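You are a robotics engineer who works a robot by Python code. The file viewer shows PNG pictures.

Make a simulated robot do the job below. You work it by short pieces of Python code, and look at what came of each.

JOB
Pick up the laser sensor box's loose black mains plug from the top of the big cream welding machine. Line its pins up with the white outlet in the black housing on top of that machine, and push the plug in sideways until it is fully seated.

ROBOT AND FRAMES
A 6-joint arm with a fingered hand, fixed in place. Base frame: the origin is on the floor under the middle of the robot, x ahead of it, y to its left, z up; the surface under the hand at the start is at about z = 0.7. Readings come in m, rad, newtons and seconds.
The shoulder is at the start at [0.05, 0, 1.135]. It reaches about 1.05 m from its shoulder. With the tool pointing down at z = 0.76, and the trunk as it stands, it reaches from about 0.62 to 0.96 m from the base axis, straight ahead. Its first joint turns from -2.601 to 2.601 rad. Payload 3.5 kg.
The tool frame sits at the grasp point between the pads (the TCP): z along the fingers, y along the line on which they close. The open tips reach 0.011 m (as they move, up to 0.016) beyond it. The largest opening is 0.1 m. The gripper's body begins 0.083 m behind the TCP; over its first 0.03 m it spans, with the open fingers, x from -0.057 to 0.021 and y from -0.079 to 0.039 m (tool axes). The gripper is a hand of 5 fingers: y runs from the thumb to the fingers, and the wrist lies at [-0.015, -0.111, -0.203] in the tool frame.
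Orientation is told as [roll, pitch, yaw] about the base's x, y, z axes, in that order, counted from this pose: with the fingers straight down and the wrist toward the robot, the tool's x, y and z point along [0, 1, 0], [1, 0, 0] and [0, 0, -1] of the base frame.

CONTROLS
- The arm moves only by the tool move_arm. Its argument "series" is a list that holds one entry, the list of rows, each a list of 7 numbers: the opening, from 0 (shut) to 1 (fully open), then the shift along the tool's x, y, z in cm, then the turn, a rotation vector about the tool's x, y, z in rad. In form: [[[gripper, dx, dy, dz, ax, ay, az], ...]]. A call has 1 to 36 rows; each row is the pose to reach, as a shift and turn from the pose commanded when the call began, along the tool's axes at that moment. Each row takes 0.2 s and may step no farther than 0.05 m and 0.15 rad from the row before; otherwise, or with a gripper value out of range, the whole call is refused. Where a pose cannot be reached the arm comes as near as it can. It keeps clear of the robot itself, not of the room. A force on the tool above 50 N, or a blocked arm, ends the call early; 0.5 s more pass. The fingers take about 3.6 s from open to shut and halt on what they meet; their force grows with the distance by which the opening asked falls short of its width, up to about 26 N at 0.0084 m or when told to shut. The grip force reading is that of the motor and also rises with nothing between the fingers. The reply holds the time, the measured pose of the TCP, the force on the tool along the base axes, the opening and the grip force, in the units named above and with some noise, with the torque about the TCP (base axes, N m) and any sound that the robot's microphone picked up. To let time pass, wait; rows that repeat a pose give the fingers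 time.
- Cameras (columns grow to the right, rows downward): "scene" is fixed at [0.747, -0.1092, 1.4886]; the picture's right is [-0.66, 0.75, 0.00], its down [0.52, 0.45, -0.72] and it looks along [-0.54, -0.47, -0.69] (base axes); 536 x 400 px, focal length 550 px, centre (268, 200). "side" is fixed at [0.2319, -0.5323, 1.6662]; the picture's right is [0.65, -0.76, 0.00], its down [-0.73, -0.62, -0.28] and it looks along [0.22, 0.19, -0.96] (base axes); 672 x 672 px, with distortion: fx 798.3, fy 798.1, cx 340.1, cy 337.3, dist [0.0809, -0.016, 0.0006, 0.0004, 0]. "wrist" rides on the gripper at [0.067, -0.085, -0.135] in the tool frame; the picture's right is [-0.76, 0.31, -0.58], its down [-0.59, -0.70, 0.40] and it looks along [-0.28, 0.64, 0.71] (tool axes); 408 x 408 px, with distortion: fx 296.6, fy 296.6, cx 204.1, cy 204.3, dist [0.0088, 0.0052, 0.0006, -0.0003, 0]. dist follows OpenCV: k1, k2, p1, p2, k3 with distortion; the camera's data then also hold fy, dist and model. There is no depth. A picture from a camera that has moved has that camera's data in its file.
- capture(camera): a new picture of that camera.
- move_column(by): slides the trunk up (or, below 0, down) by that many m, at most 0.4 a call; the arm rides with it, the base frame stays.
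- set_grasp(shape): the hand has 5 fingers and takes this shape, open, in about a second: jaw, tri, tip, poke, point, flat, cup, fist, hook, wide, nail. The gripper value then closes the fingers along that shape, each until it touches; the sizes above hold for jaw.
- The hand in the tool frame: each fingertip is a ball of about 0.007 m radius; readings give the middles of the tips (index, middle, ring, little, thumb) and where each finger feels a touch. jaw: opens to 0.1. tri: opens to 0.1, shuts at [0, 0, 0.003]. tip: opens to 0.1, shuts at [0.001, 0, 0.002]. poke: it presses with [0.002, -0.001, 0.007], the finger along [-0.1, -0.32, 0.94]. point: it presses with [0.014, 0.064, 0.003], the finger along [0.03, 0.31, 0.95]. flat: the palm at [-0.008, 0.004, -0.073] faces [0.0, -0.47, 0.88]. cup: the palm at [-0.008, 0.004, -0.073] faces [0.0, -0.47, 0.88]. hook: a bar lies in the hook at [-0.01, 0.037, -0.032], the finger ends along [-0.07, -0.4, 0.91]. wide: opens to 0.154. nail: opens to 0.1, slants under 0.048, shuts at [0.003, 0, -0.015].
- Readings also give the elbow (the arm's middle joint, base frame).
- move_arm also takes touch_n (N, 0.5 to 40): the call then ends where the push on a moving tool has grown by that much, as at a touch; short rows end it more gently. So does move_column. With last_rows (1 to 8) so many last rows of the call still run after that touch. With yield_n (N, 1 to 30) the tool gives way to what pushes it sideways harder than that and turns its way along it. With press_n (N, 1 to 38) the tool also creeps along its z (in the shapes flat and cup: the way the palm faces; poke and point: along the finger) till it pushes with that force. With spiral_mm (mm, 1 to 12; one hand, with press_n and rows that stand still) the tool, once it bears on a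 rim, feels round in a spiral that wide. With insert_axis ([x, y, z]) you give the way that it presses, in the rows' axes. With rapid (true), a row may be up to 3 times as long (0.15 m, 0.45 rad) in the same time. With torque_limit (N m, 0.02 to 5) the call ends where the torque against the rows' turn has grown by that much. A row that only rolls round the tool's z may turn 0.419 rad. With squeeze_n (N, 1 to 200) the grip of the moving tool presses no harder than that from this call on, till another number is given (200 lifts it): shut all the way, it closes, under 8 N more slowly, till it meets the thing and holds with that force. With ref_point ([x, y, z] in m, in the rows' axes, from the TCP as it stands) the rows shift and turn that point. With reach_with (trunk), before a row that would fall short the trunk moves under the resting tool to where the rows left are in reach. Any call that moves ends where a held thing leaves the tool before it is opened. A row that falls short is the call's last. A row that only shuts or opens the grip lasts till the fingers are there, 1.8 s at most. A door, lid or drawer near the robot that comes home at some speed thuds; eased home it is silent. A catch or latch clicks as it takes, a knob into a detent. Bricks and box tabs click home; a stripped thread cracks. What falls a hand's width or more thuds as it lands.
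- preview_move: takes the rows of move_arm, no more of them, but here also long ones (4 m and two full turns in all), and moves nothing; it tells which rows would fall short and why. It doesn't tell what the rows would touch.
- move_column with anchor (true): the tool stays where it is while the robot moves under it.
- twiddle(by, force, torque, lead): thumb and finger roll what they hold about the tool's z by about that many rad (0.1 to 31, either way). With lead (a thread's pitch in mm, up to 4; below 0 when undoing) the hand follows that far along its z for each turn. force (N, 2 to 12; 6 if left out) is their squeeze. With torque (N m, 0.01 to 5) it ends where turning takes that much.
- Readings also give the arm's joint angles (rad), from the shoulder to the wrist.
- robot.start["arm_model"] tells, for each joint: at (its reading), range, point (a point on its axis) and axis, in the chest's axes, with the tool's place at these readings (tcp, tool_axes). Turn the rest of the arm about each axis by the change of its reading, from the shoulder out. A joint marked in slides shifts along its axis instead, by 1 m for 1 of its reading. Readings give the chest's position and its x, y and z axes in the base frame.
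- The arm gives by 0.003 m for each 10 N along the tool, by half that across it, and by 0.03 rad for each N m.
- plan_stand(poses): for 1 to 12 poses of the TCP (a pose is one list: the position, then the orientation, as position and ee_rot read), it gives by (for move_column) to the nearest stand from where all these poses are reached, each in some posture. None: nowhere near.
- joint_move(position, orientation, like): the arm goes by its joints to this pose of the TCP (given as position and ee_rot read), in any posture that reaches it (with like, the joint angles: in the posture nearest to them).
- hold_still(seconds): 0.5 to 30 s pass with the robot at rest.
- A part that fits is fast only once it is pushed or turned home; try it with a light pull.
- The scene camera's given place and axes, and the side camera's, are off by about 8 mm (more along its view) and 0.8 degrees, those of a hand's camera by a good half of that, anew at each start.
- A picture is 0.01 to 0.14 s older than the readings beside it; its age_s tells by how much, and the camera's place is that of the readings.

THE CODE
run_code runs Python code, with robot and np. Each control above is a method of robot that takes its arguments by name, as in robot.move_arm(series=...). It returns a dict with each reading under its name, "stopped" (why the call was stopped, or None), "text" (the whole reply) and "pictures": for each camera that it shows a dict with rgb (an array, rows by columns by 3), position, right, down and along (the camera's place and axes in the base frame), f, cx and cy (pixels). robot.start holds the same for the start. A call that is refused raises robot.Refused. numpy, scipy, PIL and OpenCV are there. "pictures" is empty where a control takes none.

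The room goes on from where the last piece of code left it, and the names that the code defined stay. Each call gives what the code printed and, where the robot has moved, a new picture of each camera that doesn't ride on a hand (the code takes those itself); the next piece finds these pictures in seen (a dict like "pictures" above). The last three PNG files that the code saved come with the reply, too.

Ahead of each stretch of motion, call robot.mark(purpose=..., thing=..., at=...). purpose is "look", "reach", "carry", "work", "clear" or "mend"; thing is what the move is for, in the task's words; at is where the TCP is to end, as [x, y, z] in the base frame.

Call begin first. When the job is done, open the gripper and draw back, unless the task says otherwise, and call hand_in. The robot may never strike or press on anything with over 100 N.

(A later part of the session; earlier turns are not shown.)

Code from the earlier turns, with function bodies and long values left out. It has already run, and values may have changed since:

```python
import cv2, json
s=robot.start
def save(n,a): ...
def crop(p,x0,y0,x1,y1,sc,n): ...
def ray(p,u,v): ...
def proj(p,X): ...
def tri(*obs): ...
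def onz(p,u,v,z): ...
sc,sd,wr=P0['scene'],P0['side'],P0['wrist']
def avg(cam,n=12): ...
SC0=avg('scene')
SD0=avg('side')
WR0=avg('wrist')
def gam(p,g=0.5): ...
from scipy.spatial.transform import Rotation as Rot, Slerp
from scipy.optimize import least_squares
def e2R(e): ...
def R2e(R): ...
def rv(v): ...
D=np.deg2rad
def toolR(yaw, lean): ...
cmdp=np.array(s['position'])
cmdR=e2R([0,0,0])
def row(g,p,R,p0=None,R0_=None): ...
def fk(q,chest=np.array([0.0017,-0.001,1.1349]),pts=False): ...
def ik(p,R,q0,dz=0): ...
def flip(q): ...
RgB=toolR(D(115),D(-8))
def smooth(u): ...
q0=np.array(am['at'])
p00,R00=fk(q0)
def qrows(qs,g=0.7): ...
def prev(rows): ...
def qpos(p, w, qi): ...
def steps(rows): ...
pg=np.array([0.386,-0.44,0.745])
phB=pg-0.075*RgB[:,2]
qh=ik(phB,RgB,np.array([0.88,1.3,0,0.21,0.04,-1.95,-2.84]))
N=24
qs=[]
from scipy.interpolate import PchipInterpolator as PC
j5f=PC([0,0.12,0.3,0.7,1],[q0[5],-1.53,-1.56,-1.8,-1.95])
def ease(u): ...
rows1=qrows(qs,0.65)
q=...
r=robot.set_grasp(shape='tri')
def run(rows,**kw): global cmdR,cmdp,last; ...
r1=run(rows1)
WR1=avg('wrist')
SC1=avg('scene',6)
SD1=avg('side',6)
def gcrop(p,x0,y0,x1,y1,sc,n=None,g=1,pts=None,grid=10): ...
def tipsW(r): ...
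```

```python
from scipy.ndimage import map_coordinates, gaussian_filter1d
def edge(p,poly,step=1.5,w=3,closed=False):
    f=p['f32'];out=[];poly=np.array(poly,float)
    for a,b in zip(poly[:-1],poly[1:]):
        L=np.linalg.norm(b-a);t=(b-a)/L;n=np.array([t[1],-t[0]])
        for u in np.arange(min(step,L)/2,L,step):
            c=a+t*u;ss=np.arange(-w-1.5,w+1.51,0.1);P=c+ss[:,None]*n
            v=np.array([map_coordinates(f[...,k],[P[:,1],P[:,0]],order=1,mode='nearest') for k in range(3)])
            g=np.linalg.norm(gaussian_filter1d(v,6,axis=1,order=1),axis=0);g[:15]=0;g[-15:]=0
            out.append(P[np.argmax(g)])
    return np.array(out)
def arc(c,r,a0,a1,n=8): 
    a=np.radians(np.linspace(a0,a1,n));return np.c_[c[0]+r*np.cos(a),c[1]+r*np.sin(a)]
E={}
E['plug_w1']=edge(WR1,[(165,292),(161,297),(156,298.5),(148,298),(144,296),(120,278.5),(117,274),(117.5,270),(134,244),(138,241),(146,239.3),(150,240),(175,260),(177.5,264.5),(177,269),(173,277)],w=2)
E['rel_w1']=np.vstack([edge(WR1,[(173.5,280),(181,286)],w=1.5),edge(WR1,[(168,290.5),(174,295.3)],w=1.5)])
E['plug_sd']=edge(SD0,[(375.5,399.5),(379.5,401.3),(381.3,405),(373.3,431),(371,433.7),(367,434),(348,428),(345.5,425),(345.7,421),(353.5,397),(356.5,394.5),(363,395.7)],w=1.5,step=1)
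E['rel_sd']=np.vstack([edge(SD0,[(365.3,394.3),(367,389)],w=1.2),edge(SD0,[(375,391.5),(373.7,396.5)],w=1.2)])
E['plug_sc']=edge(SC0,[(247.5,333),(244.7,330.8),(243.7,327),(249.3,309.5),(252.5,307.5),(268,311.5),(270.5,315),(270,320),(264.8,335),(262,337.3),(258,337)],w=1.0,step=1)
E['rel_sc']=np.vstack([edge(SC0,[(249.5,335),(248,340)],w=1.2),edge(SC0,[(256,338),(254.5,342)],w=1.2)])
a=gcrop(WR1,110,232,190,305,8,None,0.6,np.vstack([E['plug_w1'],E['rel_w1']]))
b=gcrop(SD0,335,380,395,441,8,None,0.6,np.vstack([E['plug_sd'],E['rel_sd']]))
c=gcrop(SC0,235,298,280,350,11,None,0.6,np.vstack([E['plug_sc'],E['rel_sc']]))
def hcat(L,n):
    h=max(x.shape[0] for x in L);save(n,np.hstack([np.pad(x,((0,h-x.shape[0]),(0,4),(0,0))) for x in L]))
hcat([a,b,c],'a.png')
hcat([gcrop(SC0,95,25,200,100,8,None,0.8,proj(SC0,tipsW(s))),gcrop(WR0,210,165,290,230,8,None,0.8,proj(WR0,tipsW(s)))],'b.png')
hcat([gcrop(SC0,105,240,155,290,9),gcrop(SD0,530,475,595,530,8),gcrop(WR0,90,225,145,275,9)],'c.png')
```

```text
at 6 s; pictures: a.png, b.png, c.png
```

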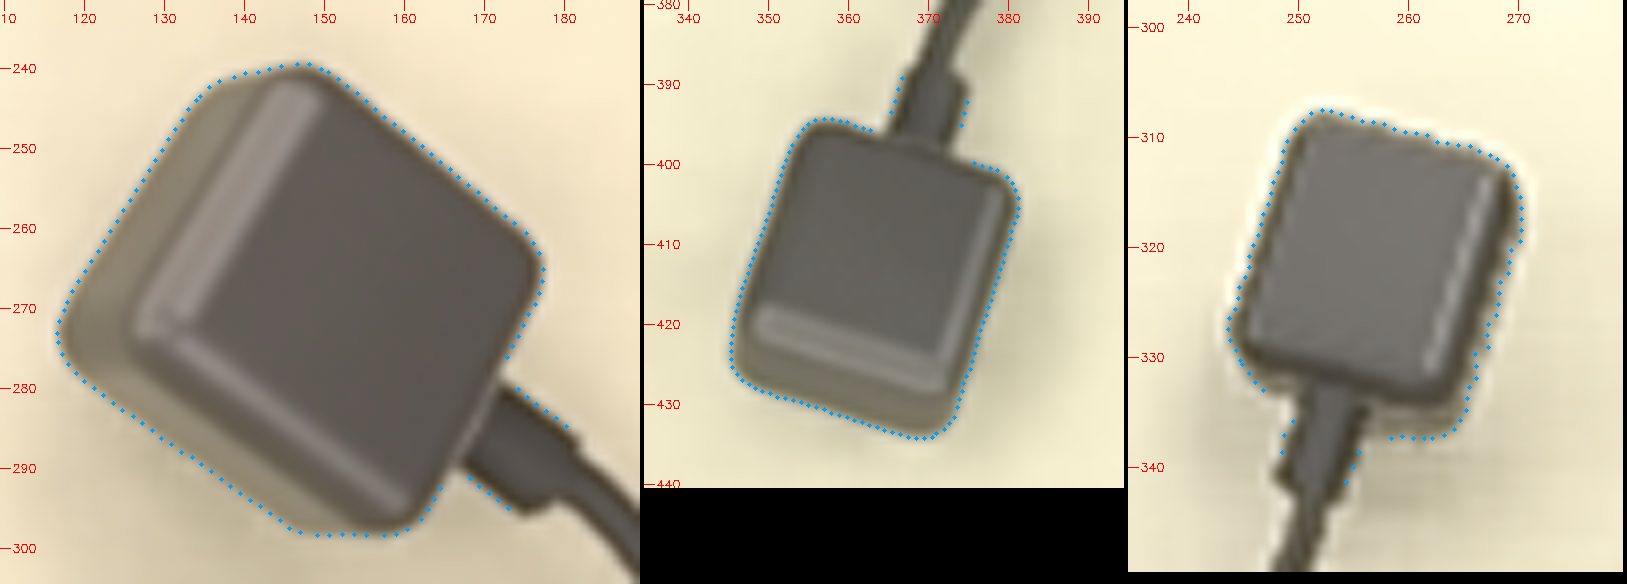

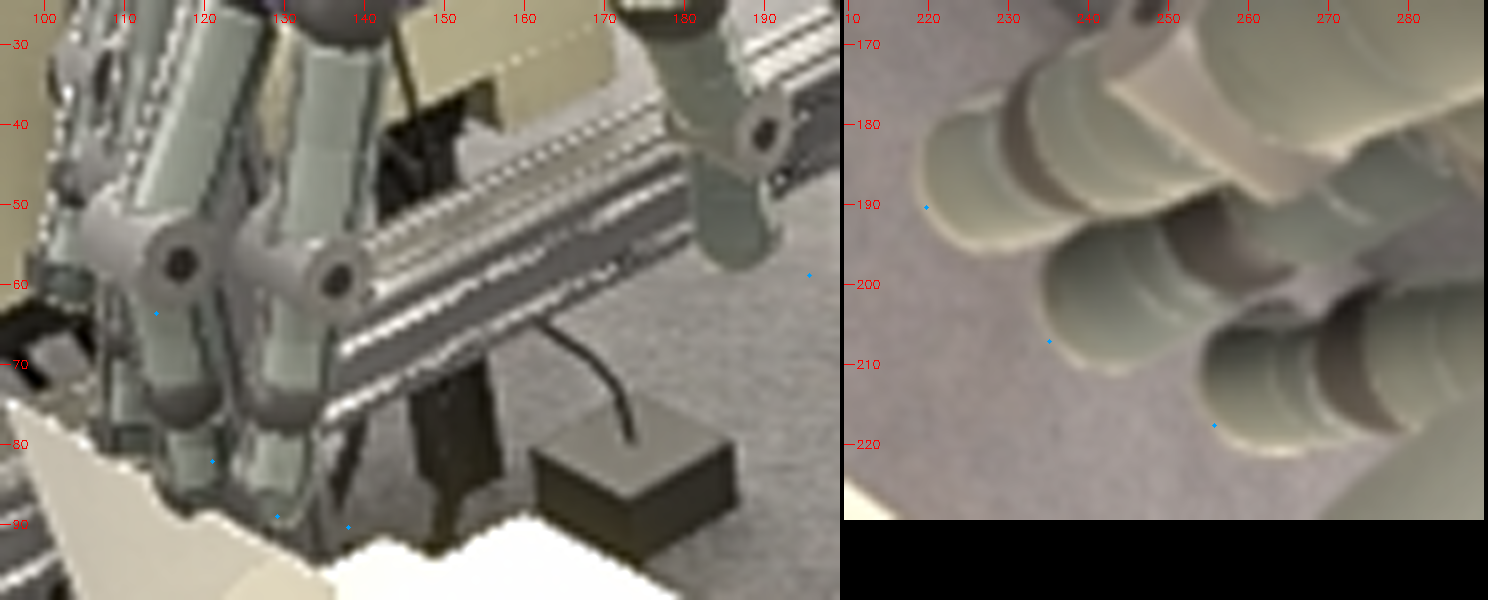

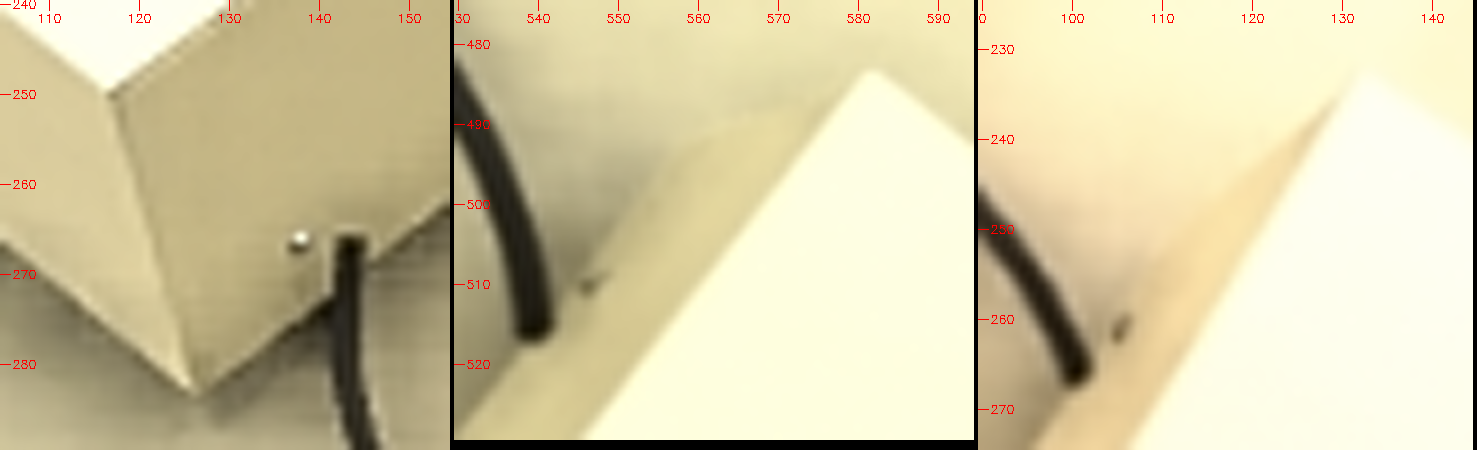

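```python
def blob(p,u,v,r=3.2):
    g=p['f32'].mean(2)
    for _ in range(4):
        Y,X=np.mgrid[int(v-r-3):int(v+r+4),int(u-r-3):int(u+r+4)];d=np.hypot(X-u,Y-v);val=g[Y,X]
        bg=np.median(val[(d>r)&(d<r+1.5)]);w=np.clip(bg-val-8,0,None)*(d<=r);u,v=(w*X).sum()/w.sum(),(w*Y).sum()/w.sum()
    return np.array([u,v])
def nrm(p,uv):
    K=np.array([[p['f'],0,p['cx']],[0,p.get('fy',p['f']),p['cy']],[0,0,1.]])
    x=cv2.undistortPoints(np.array(uv,float).reshape(-1,1,2)+0.5,K,np.array(p.get('dist',np.zeros(5)),float))[:,0]
    x=np.c_[x,np.ones(len(x))];return x/np.linalg.norm(x,axis=1)[:,None]
def camRT(p,c):
    R=np.array([p['right'],p['down'],p['along']]).T;U,_,Vt=np.linalg.svd(R);R=U@Vt
    return np.array(p['position'])+R@c[:3],R@rv(c[3:])
def corr(p,c):
    o,R=camRT(p,c);q=dict(p);q.update(position=o,right=R[:,0],down=R[:,1],along=R[:,2],cx=p['cx']-.5,cy=p['cy']-.5);return q
SG=np.array([[a,b,c] for a in(-1,1) for b in(-1,1) for c in(-1,1)],float)
ED=[(i,j) for i in range(8) for j in range(i) if np.abs(SG[i]-SG[j]).sum()==2];EI=np.array(ED)
def raybox(o,d,c,R,h,r):
    o=R.T@(o-c);d=d@R;hi=np.array(h)-r;V=SG*hi-o
    Pp=V[None]-(d@V.T)[...,None]*d[:,None]
    A=Pp[:,EI[:,0]];B=Pp[:,EI[:,1]];AB=B-A;t=np.clip(-(A*AB).sum(2)/((AB*AB).sum(2)+1e-15),0,1)
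    dist=np.linalg.norm(A+t[...,None]*AB,axis=2).min(1)
    sep=[]
    for k in range(3):
        n=np.cross(d,np.eye(3)[k]);n/=np.linalg.norm(n,axis=1)[:,None];sep.append(np.abs(n@o)-np.abs(n)@hi)
    sep=np.max(sep,0)
    return (np.where(sep>0,dist,sep)-r)/np.linalg.norm(o)
def rayline(o,d,a,t):
    n=np.cross(a-o,t);n/=np.linalg.norm(n);return d@n
E['plate_sd']=edge(SD0,[(465,266.5),(475.5,240.5),(479.5,236.8),(482,237.3),(538,279.5),(539.3,283.5),(522.5,308),(519,309),(465.5,268.5)],w=2)
E['plate_w0']=edge(WR0,[(34,98.5),(42,65),(45.5,62),(93,99),(93.3,102),(80,130),(77.5,131.8),(34.3,101)],w=2)
E['hous_sd']=np.vstack([edge(SD0,[(590,374),(438,257)],4,2),edge(SD0,[(437,252),(443,228)],3,2),edge(SD0,[(480,176),(668,318)],4,2),edge(SD0,[(455,195),(471,178)],3,2),edge(SD0,[(615,386),(638,371)],3,2)])
E['hous_w0']=np.vstack([edge(WR0,[(120,179),(11,101)],3,2),edge(WR0,[(9,97),(19.5,26)],3,2),edge(WR0,[(23,22),(37,15)],3,2),edge(WR0,[(42,16),(178,130)],3,2),edge(WR0,[(170,151),(137,186)],3,2)])
E['hous_sc']=np.vstack([edge(SC0,[(14,307),(36,292)],3,2),edge(SC0,[(14,315),(41,364)],3,2),edge(SC0,[(46,369),(76,396)],3,2),edge(SC0,[(68,315),(110,353)],3,2)])
E['ty_sd']=edge(SD0,[(190,508),(441,226)],8,3);E['ty_sd1']=edge(SD1,[(114,595),(190,508)],8,3)
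E['ty_w1']=np.vstack([edge(WR1,[(38,3),(238,275)],8,3),edge(WR1,[(289,345),(332,404)],8,3)])
E['ty_w0']=edge(WR0,[(2,90),(8,86)],3,2)
E['tx_w0']=edge(WR0,[(149,179),(246,252)],6,2);E['tx_sd']=edge(SD0,[(646,371),(668,387)],4,2)
E['tb_sc']=edge(SC0,[(265,158),(405,236)],6,2);E['tb_sd1']=edge(SD1,[(113,604),(174,668)],6,3)
E['disc_sd1']=edge(SD1,arc((249,567.5),34.5,0,360,25),4,3)
E['disc_w1']=edge(WR1,[(16,64),(27,73),(35,83),(38.7,95),(36,106),(27,116),(14,122.5),(2,124.5)],3,2)
E['disc_sc']=edge(SC0,[(317,239),(311,243),(308.3,250),(310,258),(317,264.5),(327,267.7),(338,267),(347,262),(350.7,254),(349,247),(345,242.5)],3,2)
PT={'h1':[('sd0',blob(SD0,491.3,272)),('w0',blob(WR0,55.5,96.8))],'h2':[('sd0',blob(SD0,504.3,282)),('w0',blob(WR0,66,105))]}
FP={'corner':[('sc0',(116.7,249.7)),('sd0',(581.7,482.5)),('w0',(132.7,232.3))],'screw':[('sc0',(137.7,266.4)),('sd0',(546.7,510)),('w0',(105.4,261))],'cord':[('sc0',(143.4,266.6)),('sd0',(539.5,516)),('w0',(100.4,266.3))]}
V={'sc0':(SC0,'sc'),'sc1':(SC1,'sc'),'sd0':(SD0,'sd'),'sd1':(SD1,'sd'),'w0':(WR0,'w'),'w1':(WR1,'w')}
# nominal camera in tool
cw=np.array([WR0['right'],WR0['down'],WR0['along']]).T
def nomcam(p,r):
    o,R=camRT(p,np.zeros(6));Rt=e2R(r['ee_rot']);return Rt.T@(o-np.array(r['position'])),Rt.T@R
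n0=nomcam(wr,s);n1=nomcam(WR1,r1);print(n0,n1)
CT=(n0[0]+n1[0])/2;CR=Rot.from_matrix([n0[1],n1[1]]).mean().as_matrix()
def toolof(p):
    o,R=camRT(p,np.zeros(6));Rt=R@CR.T;return o-Rt@CT,Rt
T0=toolof(WR0);T1=toolof(WR1)
TIPS=[('w0',T0,s['fingertips'][0],(228.5,186.5)),('w0',T0,s['fingertips'][1],(243.5,201.5)),('w0',T0,s['fingertips'][2],(263.3,212.3)),('w1',T1,r1['fingertips'][0],(215.7,202.3)),('w1',T1,r1['fingertips'][1],(235.3,217.3)),
('sc0',T0,s['fingertips'][4],(186.3,53.3)),('sc0',T0,s['fingertips'][0],(128.7,85.5)),('sc1',T1,r1['fingertips'][1],(276,311)),('sd1',T1,r1['fingertips'][4],(406.7,398))]
def plugR(a): return Rot.from_euler('ZYX',a).as_matrix()   # x = cord, z = top (pins along -z)
X0=dict(sc=np.zeros(6),sd=np.zeros(6),w=np.zeros(6),pc=np.array([0.386,-0.44,0.745]),pa=np.array([D(24),D(22),0]),ph=np.array([0.02,0.017,0.01,0.004]),rel=np.array([0,0.0045]),
 out=np.array([0.606,-0.458,0.79,0]),pl=np.array([0.004,0.04,0.04,0.003]),ho=np.array([0.635,-0.51,0.02,0.135,0.863,0.003]),tab=np.array([0.715,-0.35,0.65,0.04]),disc=np.array([0.18,-0.44,0.04]),tipoff=np.zeros(1),
 corner=np.array([0.4656,-0.67,0.819]),screw=np.array([0.44,-0.669,0.741]),cord=np.array([0.43,-0.669,0.741]))
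EV={'w1':'w1','w0':'w0','sd':'sd0','sc':'sc0','sd1':'sd1'}
def prep():
    global EN
    EN={k:nrm(V[EV[k.split('_')[1]]][0],v) for k,v in E.items()}
prep()
extra=[]
def resid(X,det=False):
    C={k:camRT(p,X[c]) for k,(p,c) in V.items()};F={k:p['f'] for k,(p,c) in V.items()};out={}
    def pt(v,P,uv):
        o,R=C[v];a=R.T@(P-o);n=nrm(V[v][0],uv)[0];return (a[:2]/a[2]-n[:2]/n[2])*F[v]
    Ro=rv([0,0,X['out'][3]]);oc=X['out'][:3];Rp=plugR(X['pa']);tz=X['tab'][0]
    for k,n in EN.items():
        nm,v=k.split('_')[:2];v=EV[v];o,R=C[v];d=n@R.T
        if nm=='plug': e=raybox(o,d,X['pc'],Rp,X['ph'][:3],X['ph'][3])/0.6
        elif nm=='rel': a=X['pc']+Rp@[0.026,0,X['rel'][0]];e=(np.abs(rayline(o,d,a,Rp[:,0]))-X['rel'][1]/np.linalg.norm(a-o))/0.6
        elif nm=='plate': e=raybox(o,d,oc+Ro[:,0]*X['pl'][0],Ro,X['pl'][:3],X['pl'][3])/0.8
        elif nm=='hous': h=X['ho'];e=raybox(o,d,np.array([h[0],h[1],(tz+h[4])/2]),Ro,[h[2],h[3],(h[4]-tz)/2],h[5])/1.2
        elif nm=='ty': e=rayline(o,d,np.array([0.35,X['tab'][1],tz-0.002]),Ro[:,0])/1.5
        elif nm=='tx': e=rayline(o,d,np.array([X['tab'][2],-0.6,tz-0.002]),Ro[:,1])/1.5
        elif nm=='tb': e=rayline(o,d,np.array([X['tab'][3],-0.5,tz-0.002]),Ro[:,1])/1.5
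        elif nm=='disc': Pq=o+d*((tz+0.001-o[2])/d[:,2])[:,None];e=(np.linalg.norm(Pq[:,:2]-X['disc'][:2],axis=1)-X['disc'][2])/np.linalg.norm(Pq-o,axis=1)/1.2
        else: continue
        out[k]=e*F[v]
    for k,sg in (('h1',1),('h2',-1)): out[k]=np.concatenate([pt(v,oc+sg*0.0095*Ro[:,1],uv) for v,uv in PT[k]])/0.2
    for k,ob in FP.items(): out[k]=np.concatenate([pt(v,X[k],uv) for v,uv in ob])/0.6
    out['tips']=np.concatenate([pt(v,T[0]+T[1]@(np.array(t)+X['tipoff'][0]*np.array([0,-0.3*np.sign(t[1]),0.95])),uv) for v,T,t,uv in TIPS])/0.8
    out['prior']=np.r_[X['sc']/np.array([.006,.006,.01,.01,.01,.01]),X['sd']/np.array([.006,.006,.01,.01,.01,.01]),X['w']/np.array([.0035,.0035,.005,.006,.006,.006]),X['tipoff']/0.003,X['pa'][2]/0.03,(X['pl'][3]-0.003)/0.001,(X['ho'][5]-0.003)/0.001]
    for fn in extra: out.update(fn(X,C,F,pt))
    return out if det else np.concatenate(list(out.values()))
def solve(X0,show=True):
    ks=list(X0);ix=np.cumsum([0]+[len(X0[k]) for k in ks]);un=lambda x:{k:x[ix[i]:ix[i+1]] for i,k in enumerate(ks)}
    r=least_squares(lambda x:resid(un(x)),np.concatenate([X0[k] for k in ks]),loss='soft_l1',f_scale=1.5,x_scale=0.01,max_nfev=40)
    X=un(r.x);sg=un(np.sqrt(np.diag(np.linalg.pinv(r.jac.T@r.jac))))
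    if show:
        for k in ks: print(k,X[k],'+-',sg[k])
        print({k:round(float(np.sqrt(np.mean(v**2))),2) for k,v in resid(X,True).items()})
    return X
X1=solve(X0);print(np.degrees(X1['pa']))
```

```text
(array([ 0.067 , -0.0851, -0.1346]), array([[-0.7566, -0.5882, -0.2856],
       [ 0.3044, -0.7034,  0.6423],
       [-0.5787,  0.399 ,  0.7113]])) (array([ 0.0674, -0.0872, -0.1358]), array([[-0.7571, -0.5884, -0.2838],
       [ 0.3051, -0.7027,  0.6428],
       [-0.5776,  0.4001,  0.7115]]))
sc [-0.001   0.001  -0.0009 -0.0079  0.0136  0.0051] +- [0.003  0.0026 0.0026 0.0028 0.0034 0.0022]
sd [ 0.0005 -0.0036 -0.0026 -0.0134 -0.0037 -0.0006] +- [0.0025 0.0026 0.0027 0.0028 0.0028 0.0027]
w [-0.0043  0.002  -0.0024 -0.0027 -0.0085  0.0028] +- [0.0011 0.001  0.0014 0.003  0.0023 0.002 ]
pc [ 0.3791 -0.4391  0.7312] +- [0.0002 0.0006 0.0018]
pa [ 0.3987  0.2858 -0.0127] +- [0.0058 0.0213 0.0131]
ph [0.0194 0.0174 0.012  0.0056] +- [0.0002 0.0001 0.0003 0.0004]
rel [0.0022 0.0051] +- [0.0008 0.0001]
out [ 0.5915 -0.4598  0.8005  0.0016] +- [0.0009 0.0009 0.0019 0.0028]
pl [0.0046 0.0421 0.0425 0.0036] +- [0.0002 0.0002 0.0006 0.0007]
ho [ 0.6231 -0.5072  0.0216  0.1366  0.8704  0.0037] +- [0.0008 0.001  0.0003 0.0005 0.0018 0.001 ]
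tab [ 0.7018 -0.3516  0.6518  0.0318] +- [0.0019 0.0008 0.0012 0.0012]
disc [ 0.1614 -0.4508  0.0399] +- [0.0007 0.0007 0.0002]
tipoff [-0.0006] +- [0.0014]
corner [ 0.4619 -0.668   0.8091] +- [0.0009 0.0009 0.0022]
screw [ 0.4307 -0.6677  0.7368] +- [0.0009 0.0009 0.0024]
cord [ 0.4216 -0.6666  0.729 ] +- [0.0008 0.0008 0.0024]
{'plug_w1': 0.19, 'rel_w1': 0.12, 'plug_sd': 0.15, 'rel_sd': 0.19, 'plug_sc': 0.37, 'rel_sc': 0.39, 'plate_sd': 0.12, 'plate_w0': 0.1, 'hous_sd': 0.28, 'hous_w0': 0.2, 'hous_sc': 0.74, 'ty_sd': 0.11, 'ty_sd1': 0.36, 'ty_w1': 0.09, 'ty_w0': 0.05, 'tx_w0': 0.38, 'tx_sd': 0.04, 'tb_sc': 0.07, 'tb_sd1': 0.05, 'disc_sd1': 0.14, 'disc_w1': 0.19, 'disc_sc': 0.14, 'h1': 0.19, 'h2': 0.26, 'corner': 0.57, 'screw': 0.71, 'cord': 0.33, 'tips': 0.62, 'prior': 0.7}
[22.8436 16.3727 -0.7296]
at 6 s; pictures: none, as the robot has not moved
```

```python
ps=np.array([robot.capture(camera='wrist')['pictures']['wrist']['position'] for i in range(8)]);print(ps.mean(0),ps.std(0),WR1['position'],WR0['position'],wr['position'])
CT=np.array([0.067,-0.085,-0.1347]);T0=toolof(WR0);T1=toolof(WR1);print(T0[0],T1[0],R2e(T1[1]),cmdp,R2e(cmdR))
TIPS=[(v,T0 if v.endswith('0') else T1,t,uv) for v,T,t,uv in TIPS]
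X1=solve(X1)
def grasp(X,a):
    Rp=plugR([X['pa'][0],X['pa'][1],0]);R=toolR(X['pa'][0]+np.pi/2,-(X['pa'][1]-D(a)))
    return X['pc']+0.001*Rp[:,2]-0.004*R[:,2],R
pg,RgB=grasp(X1,13);print(pg,R2e(RgB),ik(pg,RgB,np.array(r1['joint angles'])))
def line(p,R,n,g0,g1,es=ease):
    sl=Slerp([0,1],Rot.from_matrix([cmdR,R]))
    return [row(g0+(g1-g0)*u,cmdp+(p-cmdp)*u,sl(min(1,u)).as_matrix()) for u in es(np.linspace(0,1,n+1)[1:])]
rows2=line(pg,RgB,9,0.65,0.52);print(prev(rows2))
```

```text
[ 0.3762 -0.5206  0.97  ] [0. 0. 0.] [ 0.3762 -0.5206  0.97  ] [ 0.2407 -0.6019  1.216 ] [ 0.2407 -0.6019  1.216 ]
[ 0.3256 -0.6688  1.0812] [ 0.3943 -0.4368  0.82  ] [0.1118 0.1128 2.0026] [ 0.3928 -0.4368  0.8186] [0.1095 0.1132 1.9996]
sc [-0.0016  0.0009 -0.0006 -0.0072  0.0143  0.0083] +- [0.0031 0.0027 0.0027 0.0028 0.0035 0.0023]
sd [ 0.0006 -0.0035 -0.0024 -0.0133 -0.0028  0.002 ] +- [0.0026 0.0026 0.0028 0.0028 0.0028 0.0029]
w [-0.0046  0.0018 -0.0033 -0.0044 -0.0063  0.0049] +- [0.0012 0.0011 0.0015 0.0032 0.0024 0.0021]
pc [ 0.3793 -0.4396  0.7323] +- [0.0003 0.0006 0.0019]
pa [ 0.3958  0.2848 -0.0129] +- [0.0058 0.0213 0.0131]
ph [0.0194 0.0174 0.0119 0.0056] +- [0.0002 0.0001 0.0003 0.0004]
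rel [0.0022 0.0051] +- [0.0008 0.0001]
out [ 0.5912 -0.4609  0.8017 -0.001 ] +- [0.0009 0.001  0.002  0.003 ]
pl [0.0046 0.0421 0.0424 0.0036] +- [0.0002 0.0002 0.0006 0.0007]
ho [ 0.6227 -0.5083  0.0215  0.1365  0.8716  0.0039] +- [0.0008 0.001  0.0003 0.0005 0.0019 0.0011]
tab [ 0.7029 -0.3521  0.6512  0.0323] +- [0.0019 0.0008 0.0012 0.0012]
disc [ 0.162  -0.4508  0.0398] +- [0.0008 0.0007 0.0002]
tipoff [-0.001] +- [0.0015]
corner [ 0.4612 -0.6684  0.8104] +- [0.0009 0.0009 0.0023]
screw [ 0.4301 -0.6681  0.7383] +- [0.0009 0.0009 0.0025]
cord [ 0.4211 -0.6669  0.7304] +- [0.0009 0.0008 0.0025]
{'plug_w1': 0.19, 'rel_w1': 0.12, 'plug_sd': 0.15, 'rel_sd': 0.19, 'plug_sc': 0.37, 'rel_sc': 0.39, 'plate_sd': 0.12, 'plate_w0': 0.11, 'hous_sd': 0.28, 'hous_w0': 0.2, 'hous_sc': 0.74, 'ty_sd': 0.1, 'ty_sd1': 0.36, 'ty_w1': 0.09, 'ty_w0': 0.07, 'tx_w0': 0.38, 'tx_sd': 0.03, 'tb_sc': 0.09, 'tb_sd1': 0.05, 'disc_sd1': 0.17, 'disc_w1': 0.23, 'disc_sc': 0.14, 'h1': 0.23, 'h2': 0.27, 'corner': 0.58, 'screw': 0.77, 'cord': 0.37, 'tips': 0.71, 'prior': 0.73}
[ 0.3798 -0.4394  0.7373] [0.0579 0.     1.9666] [ 0.931   1.2823 -0.      0.2112  0.1079 -1.9223 -2.8747]
every row is in reach
at 6 s; pictures: scene, side
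```

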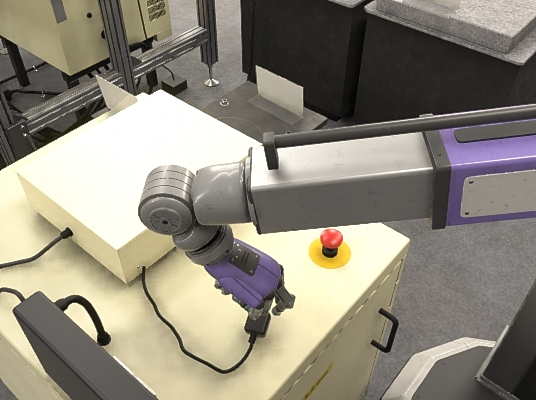

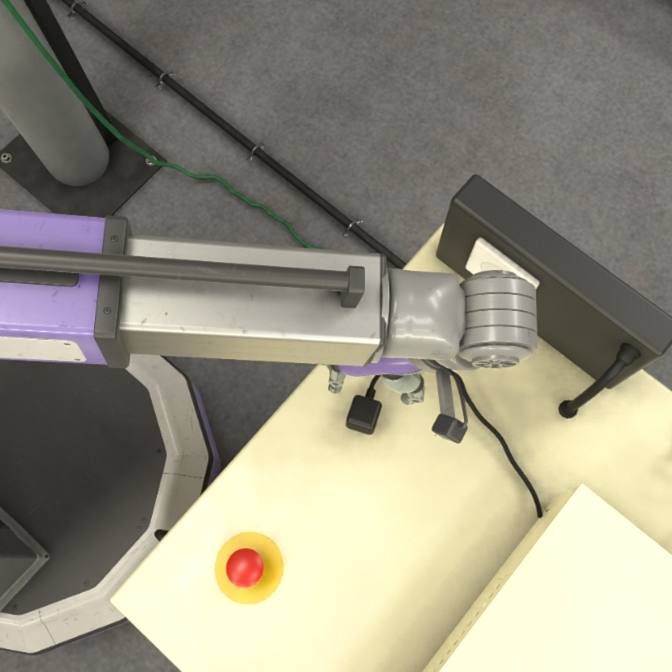

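```python
robot.mark(purpose='reach',thing='black mains plug',at=[float(x) for x in pg])
r2=run(line(pg-[0.001,0,0.0008],RgB,9,0.65,0.52))
WR2=avg('wrist');SC2=avg('scene',6);SD2=avg('side',6);T2=toolof(WR2);print(T2[0],R2e(T2[1]))
def boxpts(c,R,h,n=8): return np.vstack([c+(R@(h*(SG[i]+(SG[j]-SG[i])*u))) for i,j in ED for u in np.linspace(0,1,n)])
bp=boxpts(X1['pc'],plugR(X1['pa']),X1['ph'][:3]);tp=T2[0]+np.array(r2['fingertips'])@T2[1].T
gcrop(WR2,125,180,275,335,7,'a.png',0.6,proj(corr(WR2,X1['w']),np.vstack([bp,tp])))
hcat([gcrop(SC2,215,280,300,360,9,None,0.8,proj(corr(SC2,X1['sc']),tp)),gcrop(SD2,320,370,410,450,9,None,0.8,proj(corr(SD2,X1['sd']),tp))],'b.png')
```

```text
clock: 9.2
position: [0.3807, -0.4382, 0.7382]
ee_rot: [0.055, 0.002, 1.967]
contact_force: [-0.1, 0.2, -0.4]
torque: [0.0, 0.0, 0.01]
gripper_width: 0.053
finger_force: 0.0
shape: tri
fingertips: [[0.0091, 0.0328, 0.0039], [-0.0094, 0.033, 0.0029], [-0.0231, -0.0174, -0.041], [-0.0332, -0.0163, -0.0491], [-0.0006, -0.0345, 0.0025]]
joint angles: [0.927, 1.283, 0.0, 0.209, 0.11, -1.92, -2.873]
elbow: [0.3911, -0.4531, 0.9703]
joints allow a turn about the tool's z of: [2.618, -0.175]
trunk travel left (down, up): [-0.63, 0.08]
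chest position: [0.0006, -0.0013, 1.1356]
chest axes: [[1.0, 0.0, -0.0003], [0.0, 1.0, 0.0005], [0.0003, -0.0005, 1.0]]
cmd [ 0.3788 -0.4394  0.7365] [0.0579 0.     1.9666]
[ 0.3802 -0.4391  0.7377] [0.0584 0.0043 1.9689]
at 9 s; pictures: scene, side, a.png, b.png
```

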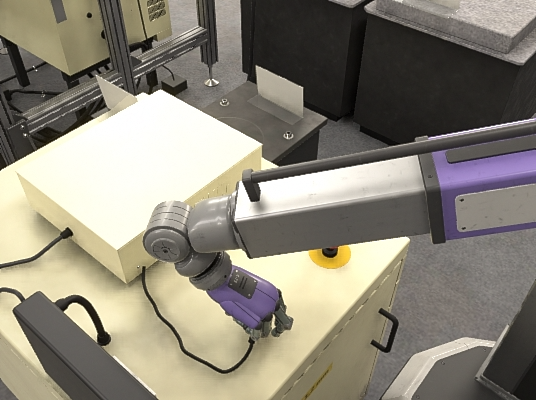

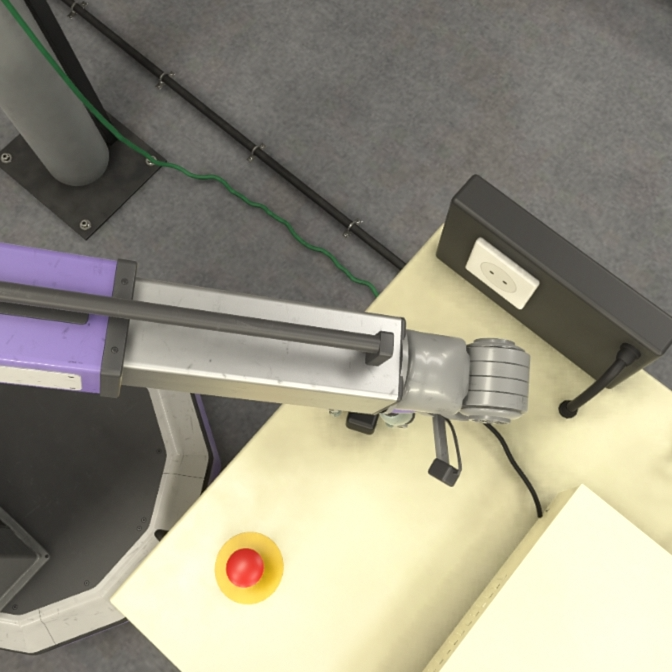

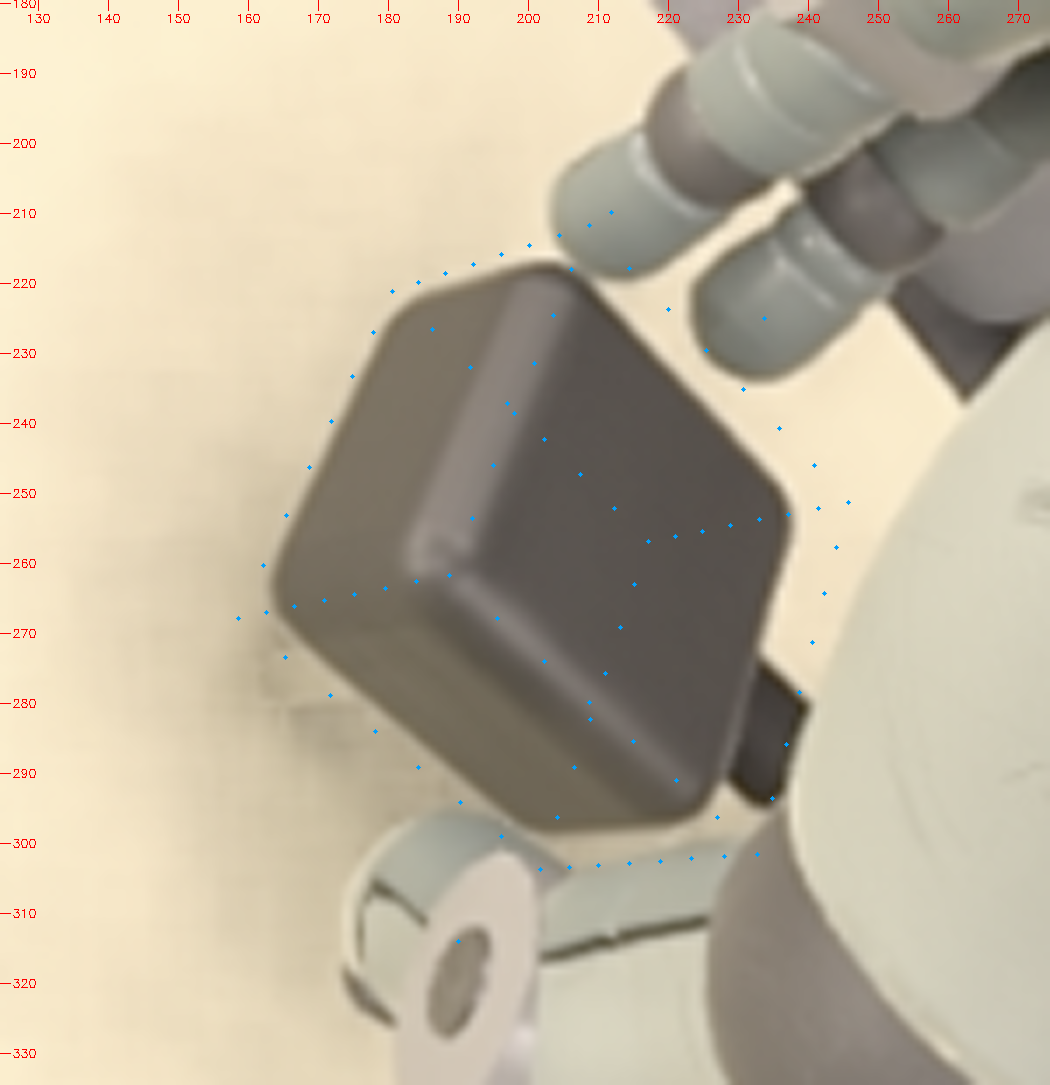

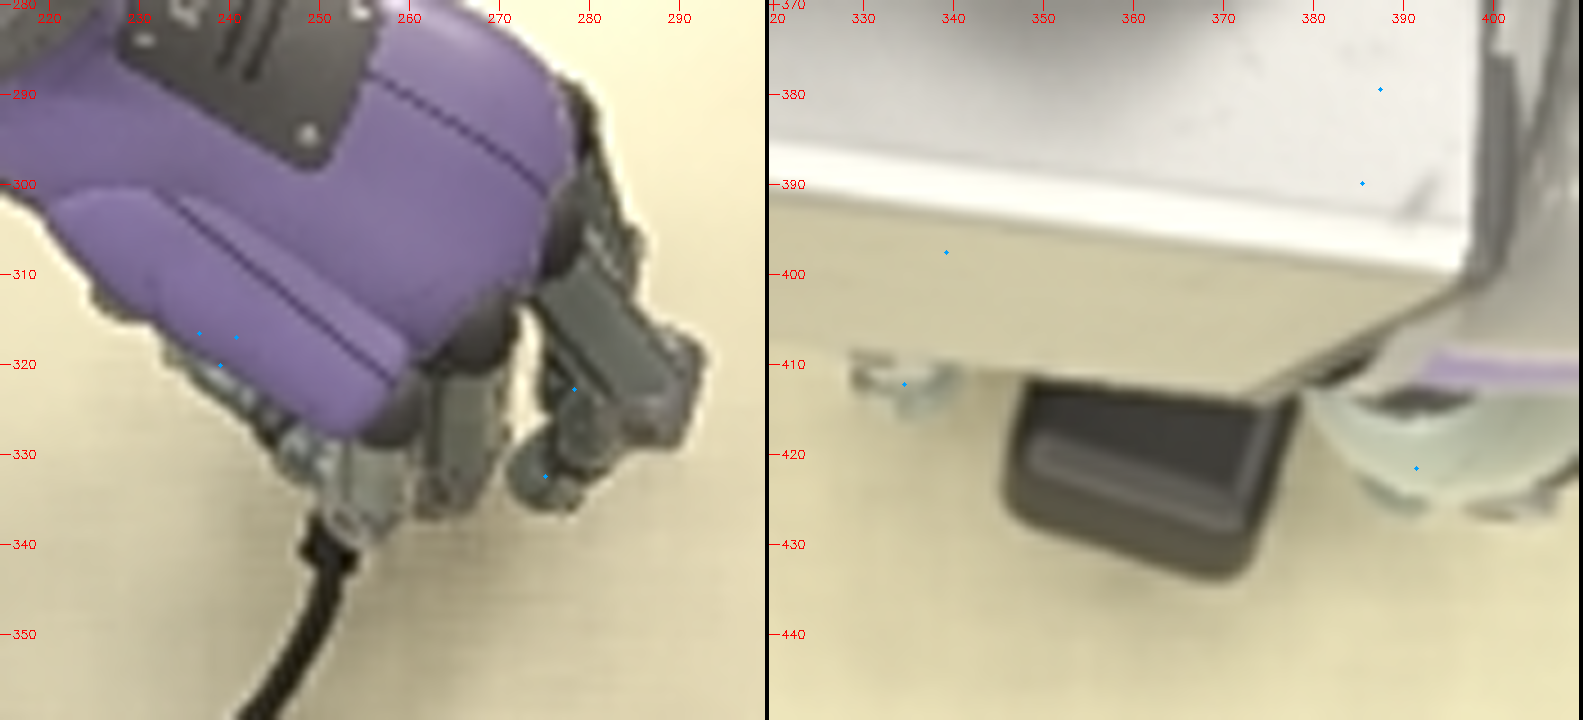

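```python
def ecrop(p,x0,y0,x1,y1,sc,lo,hi,n=None,pts=None):
    q=dict(p);q['f32']=np.clip((p['f32']-np.array(lo))/(np.array(hi)-np.array(lo)),0,1)*255;return gcrop(q,x0,y0,x1,y1,sc,n,1,pts)
E['plug_w2']=edge(WR2,[(227,293),(223,297),(204,298.5),(198,296.5),(166,270),(163.3,265),(164,259),(180,226),(185,221.5),(200,217),(206,217.5),(236,248),(238,255),(233.5,271)],w=2)
E['rel_w2']=edge(WR2,[(234,274),(239,278.7)],w=1.5)
V['w2']=(WR2,'w');V['sc2']=(SC2,'sc');EV['w2']='w2'
Ro=rv([0,0,X1['out'][3]]);uv=proj(corr(WR2,X1['w']),[[x,X1['tab'][1],X1['tab'][0]-0.002] for x in (0.2,0.35)]);print(uv)
E['ty_w2']=edge(WR2,uv,8,3)
TIPS+=[('w2',T2,r2['fingertips'][0],(213.2,209.5)),('w2',T2,r2['fingertips'][1],(233,224)),('sc2',T2,r2['fingertips'][1],(275,331.9))]
prep();X2=solve(X1);Rp=plugR(X2['pa']);print(np.degrees(X2['pa']));print((tp-X2['pc'])@Rp)
pin=np.array([X2['pc']+Rp@[0,sy*0.0095,-z] for sy in(-1,1) for z in np.linspace(0.012,0.031,5)])
hcat([ecrop(WR2,145,245,200,305,13,[170,155,120],[245,230,195]),ecrop(WR2,145,245,200,305,13,[170,155,120],[245,230,195],None,proj(corr(WR2,X2['w']),pin))],'a.png')
gcrop(WR2,0,0,408,408,2,'b.png',grid=50)
```

```text
[[120.3718  52.757 ]
 [224.417  186.4769]]
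sc [ 0.0045  0.001  -0.0104 -0.0067  0.0092  0.0023] +- [0.0031 0.0029 0.0024 0.0029 0.0034 0.0024]
sd [-0.0011 -0.0048 -0.0111 -0.0122 -0.005  -0.0071] +- [0.0026 0.0027 0.0026 0.0027 0.0028 0.0023]
w [-0.0003  0.0025 -0.0031  0.0059 -0.016   0.0008] +- [0.0012 0.0012 0.0013 0.0022 0.0019 0.0019]
pc [ 0.3791 -0.4365  0.7313] +- [0.0003 0.0005 0.0016]
pa [ 0.4069  0.2915 -0.01  ] +- [0.0049 0.0086 0.01  ]
ph [0.0198 0.0177 0.0118 0.0057] +- [0.0001 0.0001 0.0001 0.0003]
rel [0.0021 0.0052] +- [0.0004 0.0001]
out [ 0.5929 -0.4561  0.8027  0.0074] +- [0.0008 0.0008 0.0017 0.0025]
pl [0.0046 0.0424 0.0426 0.0036] +- [0.0002 0.0002 0.0006 0.0007]
ho [ 0.6255 -0.5035  0.0217  0.1378  0.8724  0.0039] +- [0.0007 0.0008 0.0003 0.0004 0.0016 0.0011]
tab [ 0.7022 -0.3486  0.6551  0.0291] +- [0.0015 0.0006 0.0011 0.0009]
disc [ 0.1594 -0.4498  0.0402] +- [0.0006 0.0006 0.0002]
tipoff [-0.0038] +- [0.0016]
corner [ 0.4639 -0.6667  0.8108] +- [0.0008 0.0008 0.002 ]
screw [ 0.4325 -0.6664  0.7384] +- [0.0008 0.0008 0.0022]
cord [ 0.4234 -0.6653  0.7305] +- [0.0008 0.0008 0.0022]
{'plug_w1': 0.34, 'rel_w1': 0.11, 'plug_sd': 0.16, 'rel_sd': 0.22, 'plug_sc': 0.38, 'rel_sc': 0.29, 'plate_sd': 0.11, 'plate_w0': 0.11, 'hous_sd': 0.27, 'hous_w0': 0.26, 'hous_sc': 0.75, 'ty_sd': 0.19, 'ty_sd1': 0.41, 'ty_w1': 0.23, 'ty_w0': 0.37, 'tx_w0': 0.38, 'tx_sd': 0.07, 'tb_sc': 0.1, 'tb_sd1': 0.05, 'disc_sd1': 0.09, 'disc_w1': 0.16, 'disc_sc': 0.24, 'plug_w2': 0.26, 'rel_w2': 0.08, 'ty_w2': 0.24, 'h1': 0.17, 'h2': 0.26, 'corner': 0.39, 'screw': 0.77, 'cord': 0.55, 'tips': 1.62, 'prior': 0.93}
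[23.3126 16.7006 -0.5723]
[[-0.0095  0.03    0.0004]
 [ 0.0083  0.03    0.0057]
 [ 0.011  -0.0208  0.0511]
 [ 0.019  -0.0199  0.0613]
 [-0.001  -0.0374  0.0035]]
at 9 s; pictures: a.png, b.png
```

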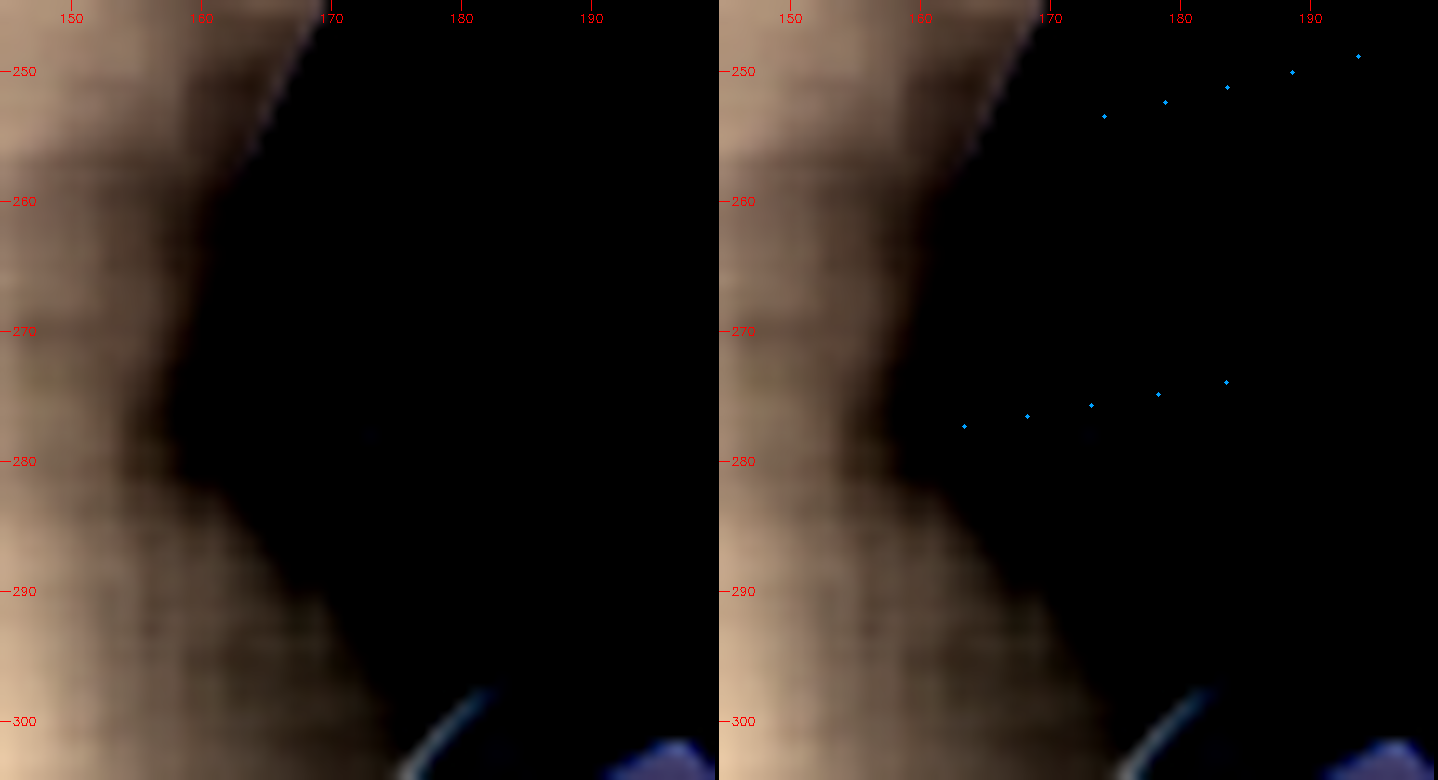

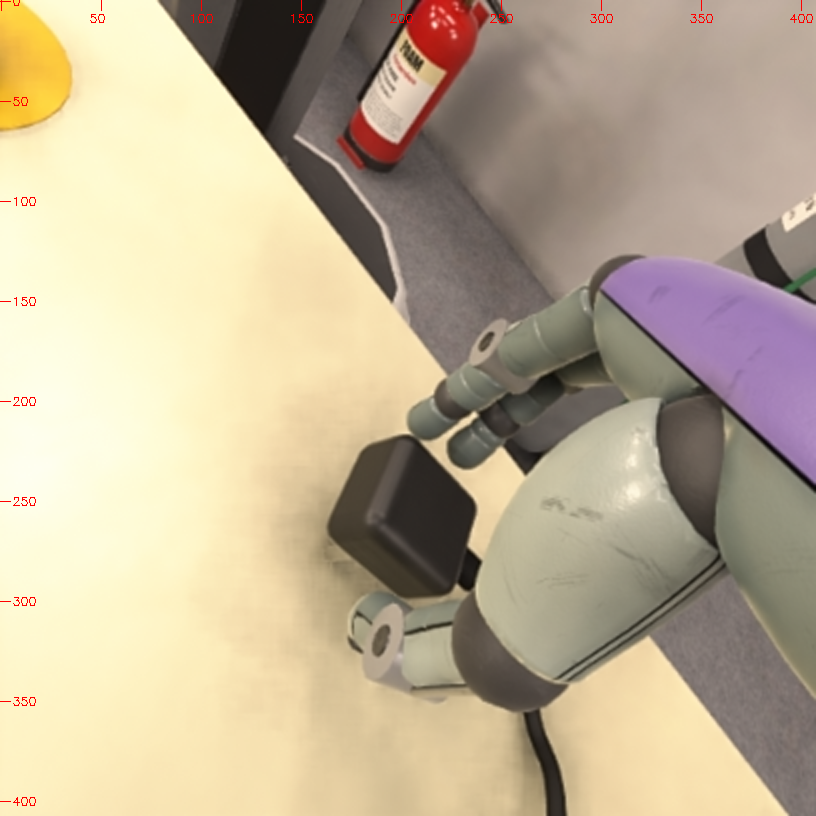

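```python
TV={'w0':T0,'w1':T1,'w2':T2}
def toolX(X,v): 
    T=TV[v];n=X['n'+v];return T[0]+n[:3],rv(n[3:])@T[1]
def wcam(X,T): 
    R=T[1]@CR;return T[0]+T[1]@CT+R@X['w'][:3],R@rv(X['w'][3:])
def camX(X,v):
    p,c=V[v];return wcam(X,toolX(X,v)) if c=='w' else camRT(p,X[c])
def asP(p,oR):
    o,R=oR;q=dict(p);q.update(position=o,right=R[:,0],down=R[:,1],along=R[:,2],cx=p['cx']-.5,cy=p['cy']-.5);return q
def resid(X,det=False):
    C={k:camX(X,k) for k in V};F={k:p['f'] for k,(p,c) in V.items()};out={}
    def pt(v,P,uv):
        o,R=C[v];a=R.T@(P-o);n=nrm(V[v][0],uv)[0];return (a[:2]/a[2]-n[:2]/n[2])*F[v]
    Ro=rv([0,0,X['out'][3]]);oc=X['out'][:3];Rp=plugR(X['pa']);tz=X['tab'][0]
    for k,n in EN.items():
        nm,v=k.split('_')[:2];v=EV[v];o,R=C[v];d=n@R.T
        if nm=='plug': e=raybox(o,d,X['pc'],Rp,X['ph'][:3],X['ph'][3])/0.6
        elif nm=='rel': a=X['pc']+Rp@[0.026,0,X['rel'][0]];e=(np.abs(rayline(o,d,a,Rp[:,0]))-X['rel'][1]/np.linalg.norm(a-o))/0.6
        elif nm=='plate': e=raybox(o,d,oc+Ro[:,0]*X['pl'][0],Ro,X['pl'][:3],X['pl'][3])/0.8
        elif nm=='hous': h=X['ho'];e=raybox(o,d,np.array([h[0],h[1],(tz+h[4])/2]),Ro,[h[2],h[3],(h[4]-tz)/2],h[5])/1.2
        elif nm=='ty': e=rayline(o,d,np.array([0.35,X['tab'][1],tz-0.002]),Ro[:,0])/1.5
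        elif nm=='tx': e=rayline(o,d,np.array([X['tab'][2],-0.6,tz-0.002]),Ro[:,1])/1.5
        elif nm=='tb': e=rayline(o,d,np.array([X['tab'][3],-0.5,tz-0.002]),Ro[:,1])/1.5
        elif nm=='disc': Pq=o+d*((tz+0.001-o[2])/d[:,2])[:,None];e=(np.linalg.norm(Pq[:,:2]-X['disc'][:2],axis=1)-X['disc'][2])/np.linalg.norm(Pq-o,axis=1)/1.2
        else: continue
        out[k]=e*F[v]
    for k,sg in (('h1',1),('h2',-1)): out[k]=np.concatenate([pt(v,oc+sg*0.0095*Ro[:,1],uv) for v,uv in PT[k]])/0.2
    for k,ob in FP.items(): out[k]=np.concatenate([pt(v,X[k],uv) for v,uv in ob])/0.6
    L=[]
    for v,_,t,uv in TIPS:
        T=toolX(X,'w'+v[-1]);L.append(pt(v,T[0]+T[1]@(np.array(t)+X['tipoff'][0]*np.array([0,-0.3*np.sign(t[1]),0.95])),uv))
    out['tips']=np.concatenate(L)/0.7
    out['prior']=np.r_[X['sc']/np.array([.006,.006,.01,.01,.01,.01]),X['sd']/np.array([.006,.006,.01,.01,.01,.01]),X['w']/np.array([.0035,.0035,.005,.006,.006,.006]),X['tipoff']/0.001,X['pa'][2]/0.03,(X['pl'][3]-0.003)/0.001,(X['ho'][5]-0.003)/0.001]
    out['noise']=np.concatenate([X['n'+v]/np.array([.0005]*3+[.002]*3) for v in TV])
    for fn in extra: out.update(fn(X,C,F,pt))
    return out if det else np.concatenate(list(out.values()))
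Xs=dict(X1);Xs.update({'n'+v:np.zeros(6) for v in TV})
E['disc_w2']=edge(WR2,[(10,2),(24,14),(33,27),(36,39),(32,51),(20,60),(3,64)],3,2);prep()
X2=solve(Xs);Rp=plugR(X2['pa']);T=toolX(X2,'w2');print(np.degrees(X2['pa']));print((T[0]+np.array(r2['fingertips'])@T[1].T-X2['pc'])@Rp)
pin=np.array([X2['pc']+Rp@[0,sy*0.0095,-z] for sy in(-1,1) for z in np.linspace(0.012,0.031,5)])
hcat([ecrop(WR2,150,255,190,295,18,[120,105,70],[190,175,140]),ecrop(WR2,150,255,190,295,18,[120,105,70],[190,175,140],None,proj(asP(WR2,camX(X2,'w2')),pin))],'a.png')
```

```text
sc [-0.0015  0.0006 -0.0005 -0.008   0.0145  0.007 ] +- [0.0031 0.0025 0.0023 0.0028 0.0036 0.0024]
sd [ 0.0009 -0.0034 -0.0027 -0.0141 -0.0037  0.0013] +- [0.0025 0.0026 0.0023 0.0027 0.0027 0.003 ]
w [-0.0046  0.0023 -0.0028 -0.0043 -0.0082  0.0042] +- [0.0008 0.0009 0.001  0.0032 0.0025 0.0024]
pc [ 0.3786 -0.4397  0.7307] +- [0.0005 0.0006 0.0011]
pa [ 0.398   0.2899 -0.0078] +- [0.0053 0.0087 0.01  ]
ph [0.0196 0.0175 0.0116 0.0057] +- [0.0001 0.0001 0.0001 0.0003]
rel [0.0021 0.0051] +- [0.0004 0.0001]
out [ 0.591  -0.4608  0.8001 -0.0004] +- [0.0009 0.0009 0.0015 0.0032]
pl [0.0046 0.0422 0.0426 0.0036] +- [0.0002 0.0002 0.0006 0.0007]
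ho [ 0.6225 -0.5083  0.0216  0.1367  0.87    0.0038] +- [0.0009 0.001  0.0003 0.0004 0.0013 0.0011]
tab [ 0.701  -0.352   0.6511  0.0308] +- [0.0013 0.0007 0.0013 0.0011]
disc [ 0.1607 -0.4511  0.0399] +- [0.0008 0.0008 0.0002]
tipoff [-0.0002] +- [0.0008]
corner [ 0.461  -0.6688  0.8089] +- [0.001  0.0009 0.0018]
screw [ 0.4298 -0.6685  0.7365] +- [0.001  0.0009 0.002 ]
cord [ 0.4207 -0.6673  0.7286] +- [0.001  0.0009 0.002 ]
nw0 [ 0.0002 -0.0003  0.     -0.0007  0.0007 -0.0003] +- [0.0005 0.0005 0.0005 0.0018 0.0018 0.0016]
nw1 [-0.0008  0.0001 -0.0005 -0.0002  0.0006  0.    ] +- [0.0005 0.0004 0.0005 0.0018 0.0017 0.0015]
nw2 [ 0.0003  0.0002  0.0004  0.0001  0.0007 -0.0002] +- [0.0005 0.0004 0.0005 0.0019 0.0017 0.0016]
{'plug_w1': 0.21, 'rel_w1': 0.12, 'plug_sd': 0.17, 'rel_sd': 0.21, 'plug_sc': 0.39, 'rel_sc': 0.35, 'plate_sd': 0.12, 'plate_w0': 0.1, 'hous_sd': 0.27, 'hous_w0': 0.2, 'hous_sc': 0.75, 'ty_sd': 0.1, 'ty_sd1': 0.36, 'ty_w1': 0.09, 'ty_w0': 0.06, 'tx_w0': 0.38, 'tx_sd': 0.04, 'tb_sc': 0.08, 'tb_sd1': 0.05, 'disc_sd1': 0.14, 'disc_w1': 0.14, 'disc_sc': 0.13, 'plug_w2': 0.2, 'rel_w2': 0.08, 'ty_w2': 0.14, 'disc_w2': 0.15, 'h1': 0.18, 'h2': 0.24, 'corner': 0.53, 'screw': 0.74, 'cord': 0.37, 'tips': 0.83, 'prior': 0.75, 'noise': 0.57}
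[22.8053 16.611  -0.4469]
[[-0.0081  0.0328  0.0019]
 [ 0.0097  0.0329  0.0071]
 [ 0.0129 -0.0177  0.0528]
 [ 0.0209 -0.0166  0.063 ]
 [ 0.001  -0.0346  0.0052]]
at 9 s; pictures: a.png
```

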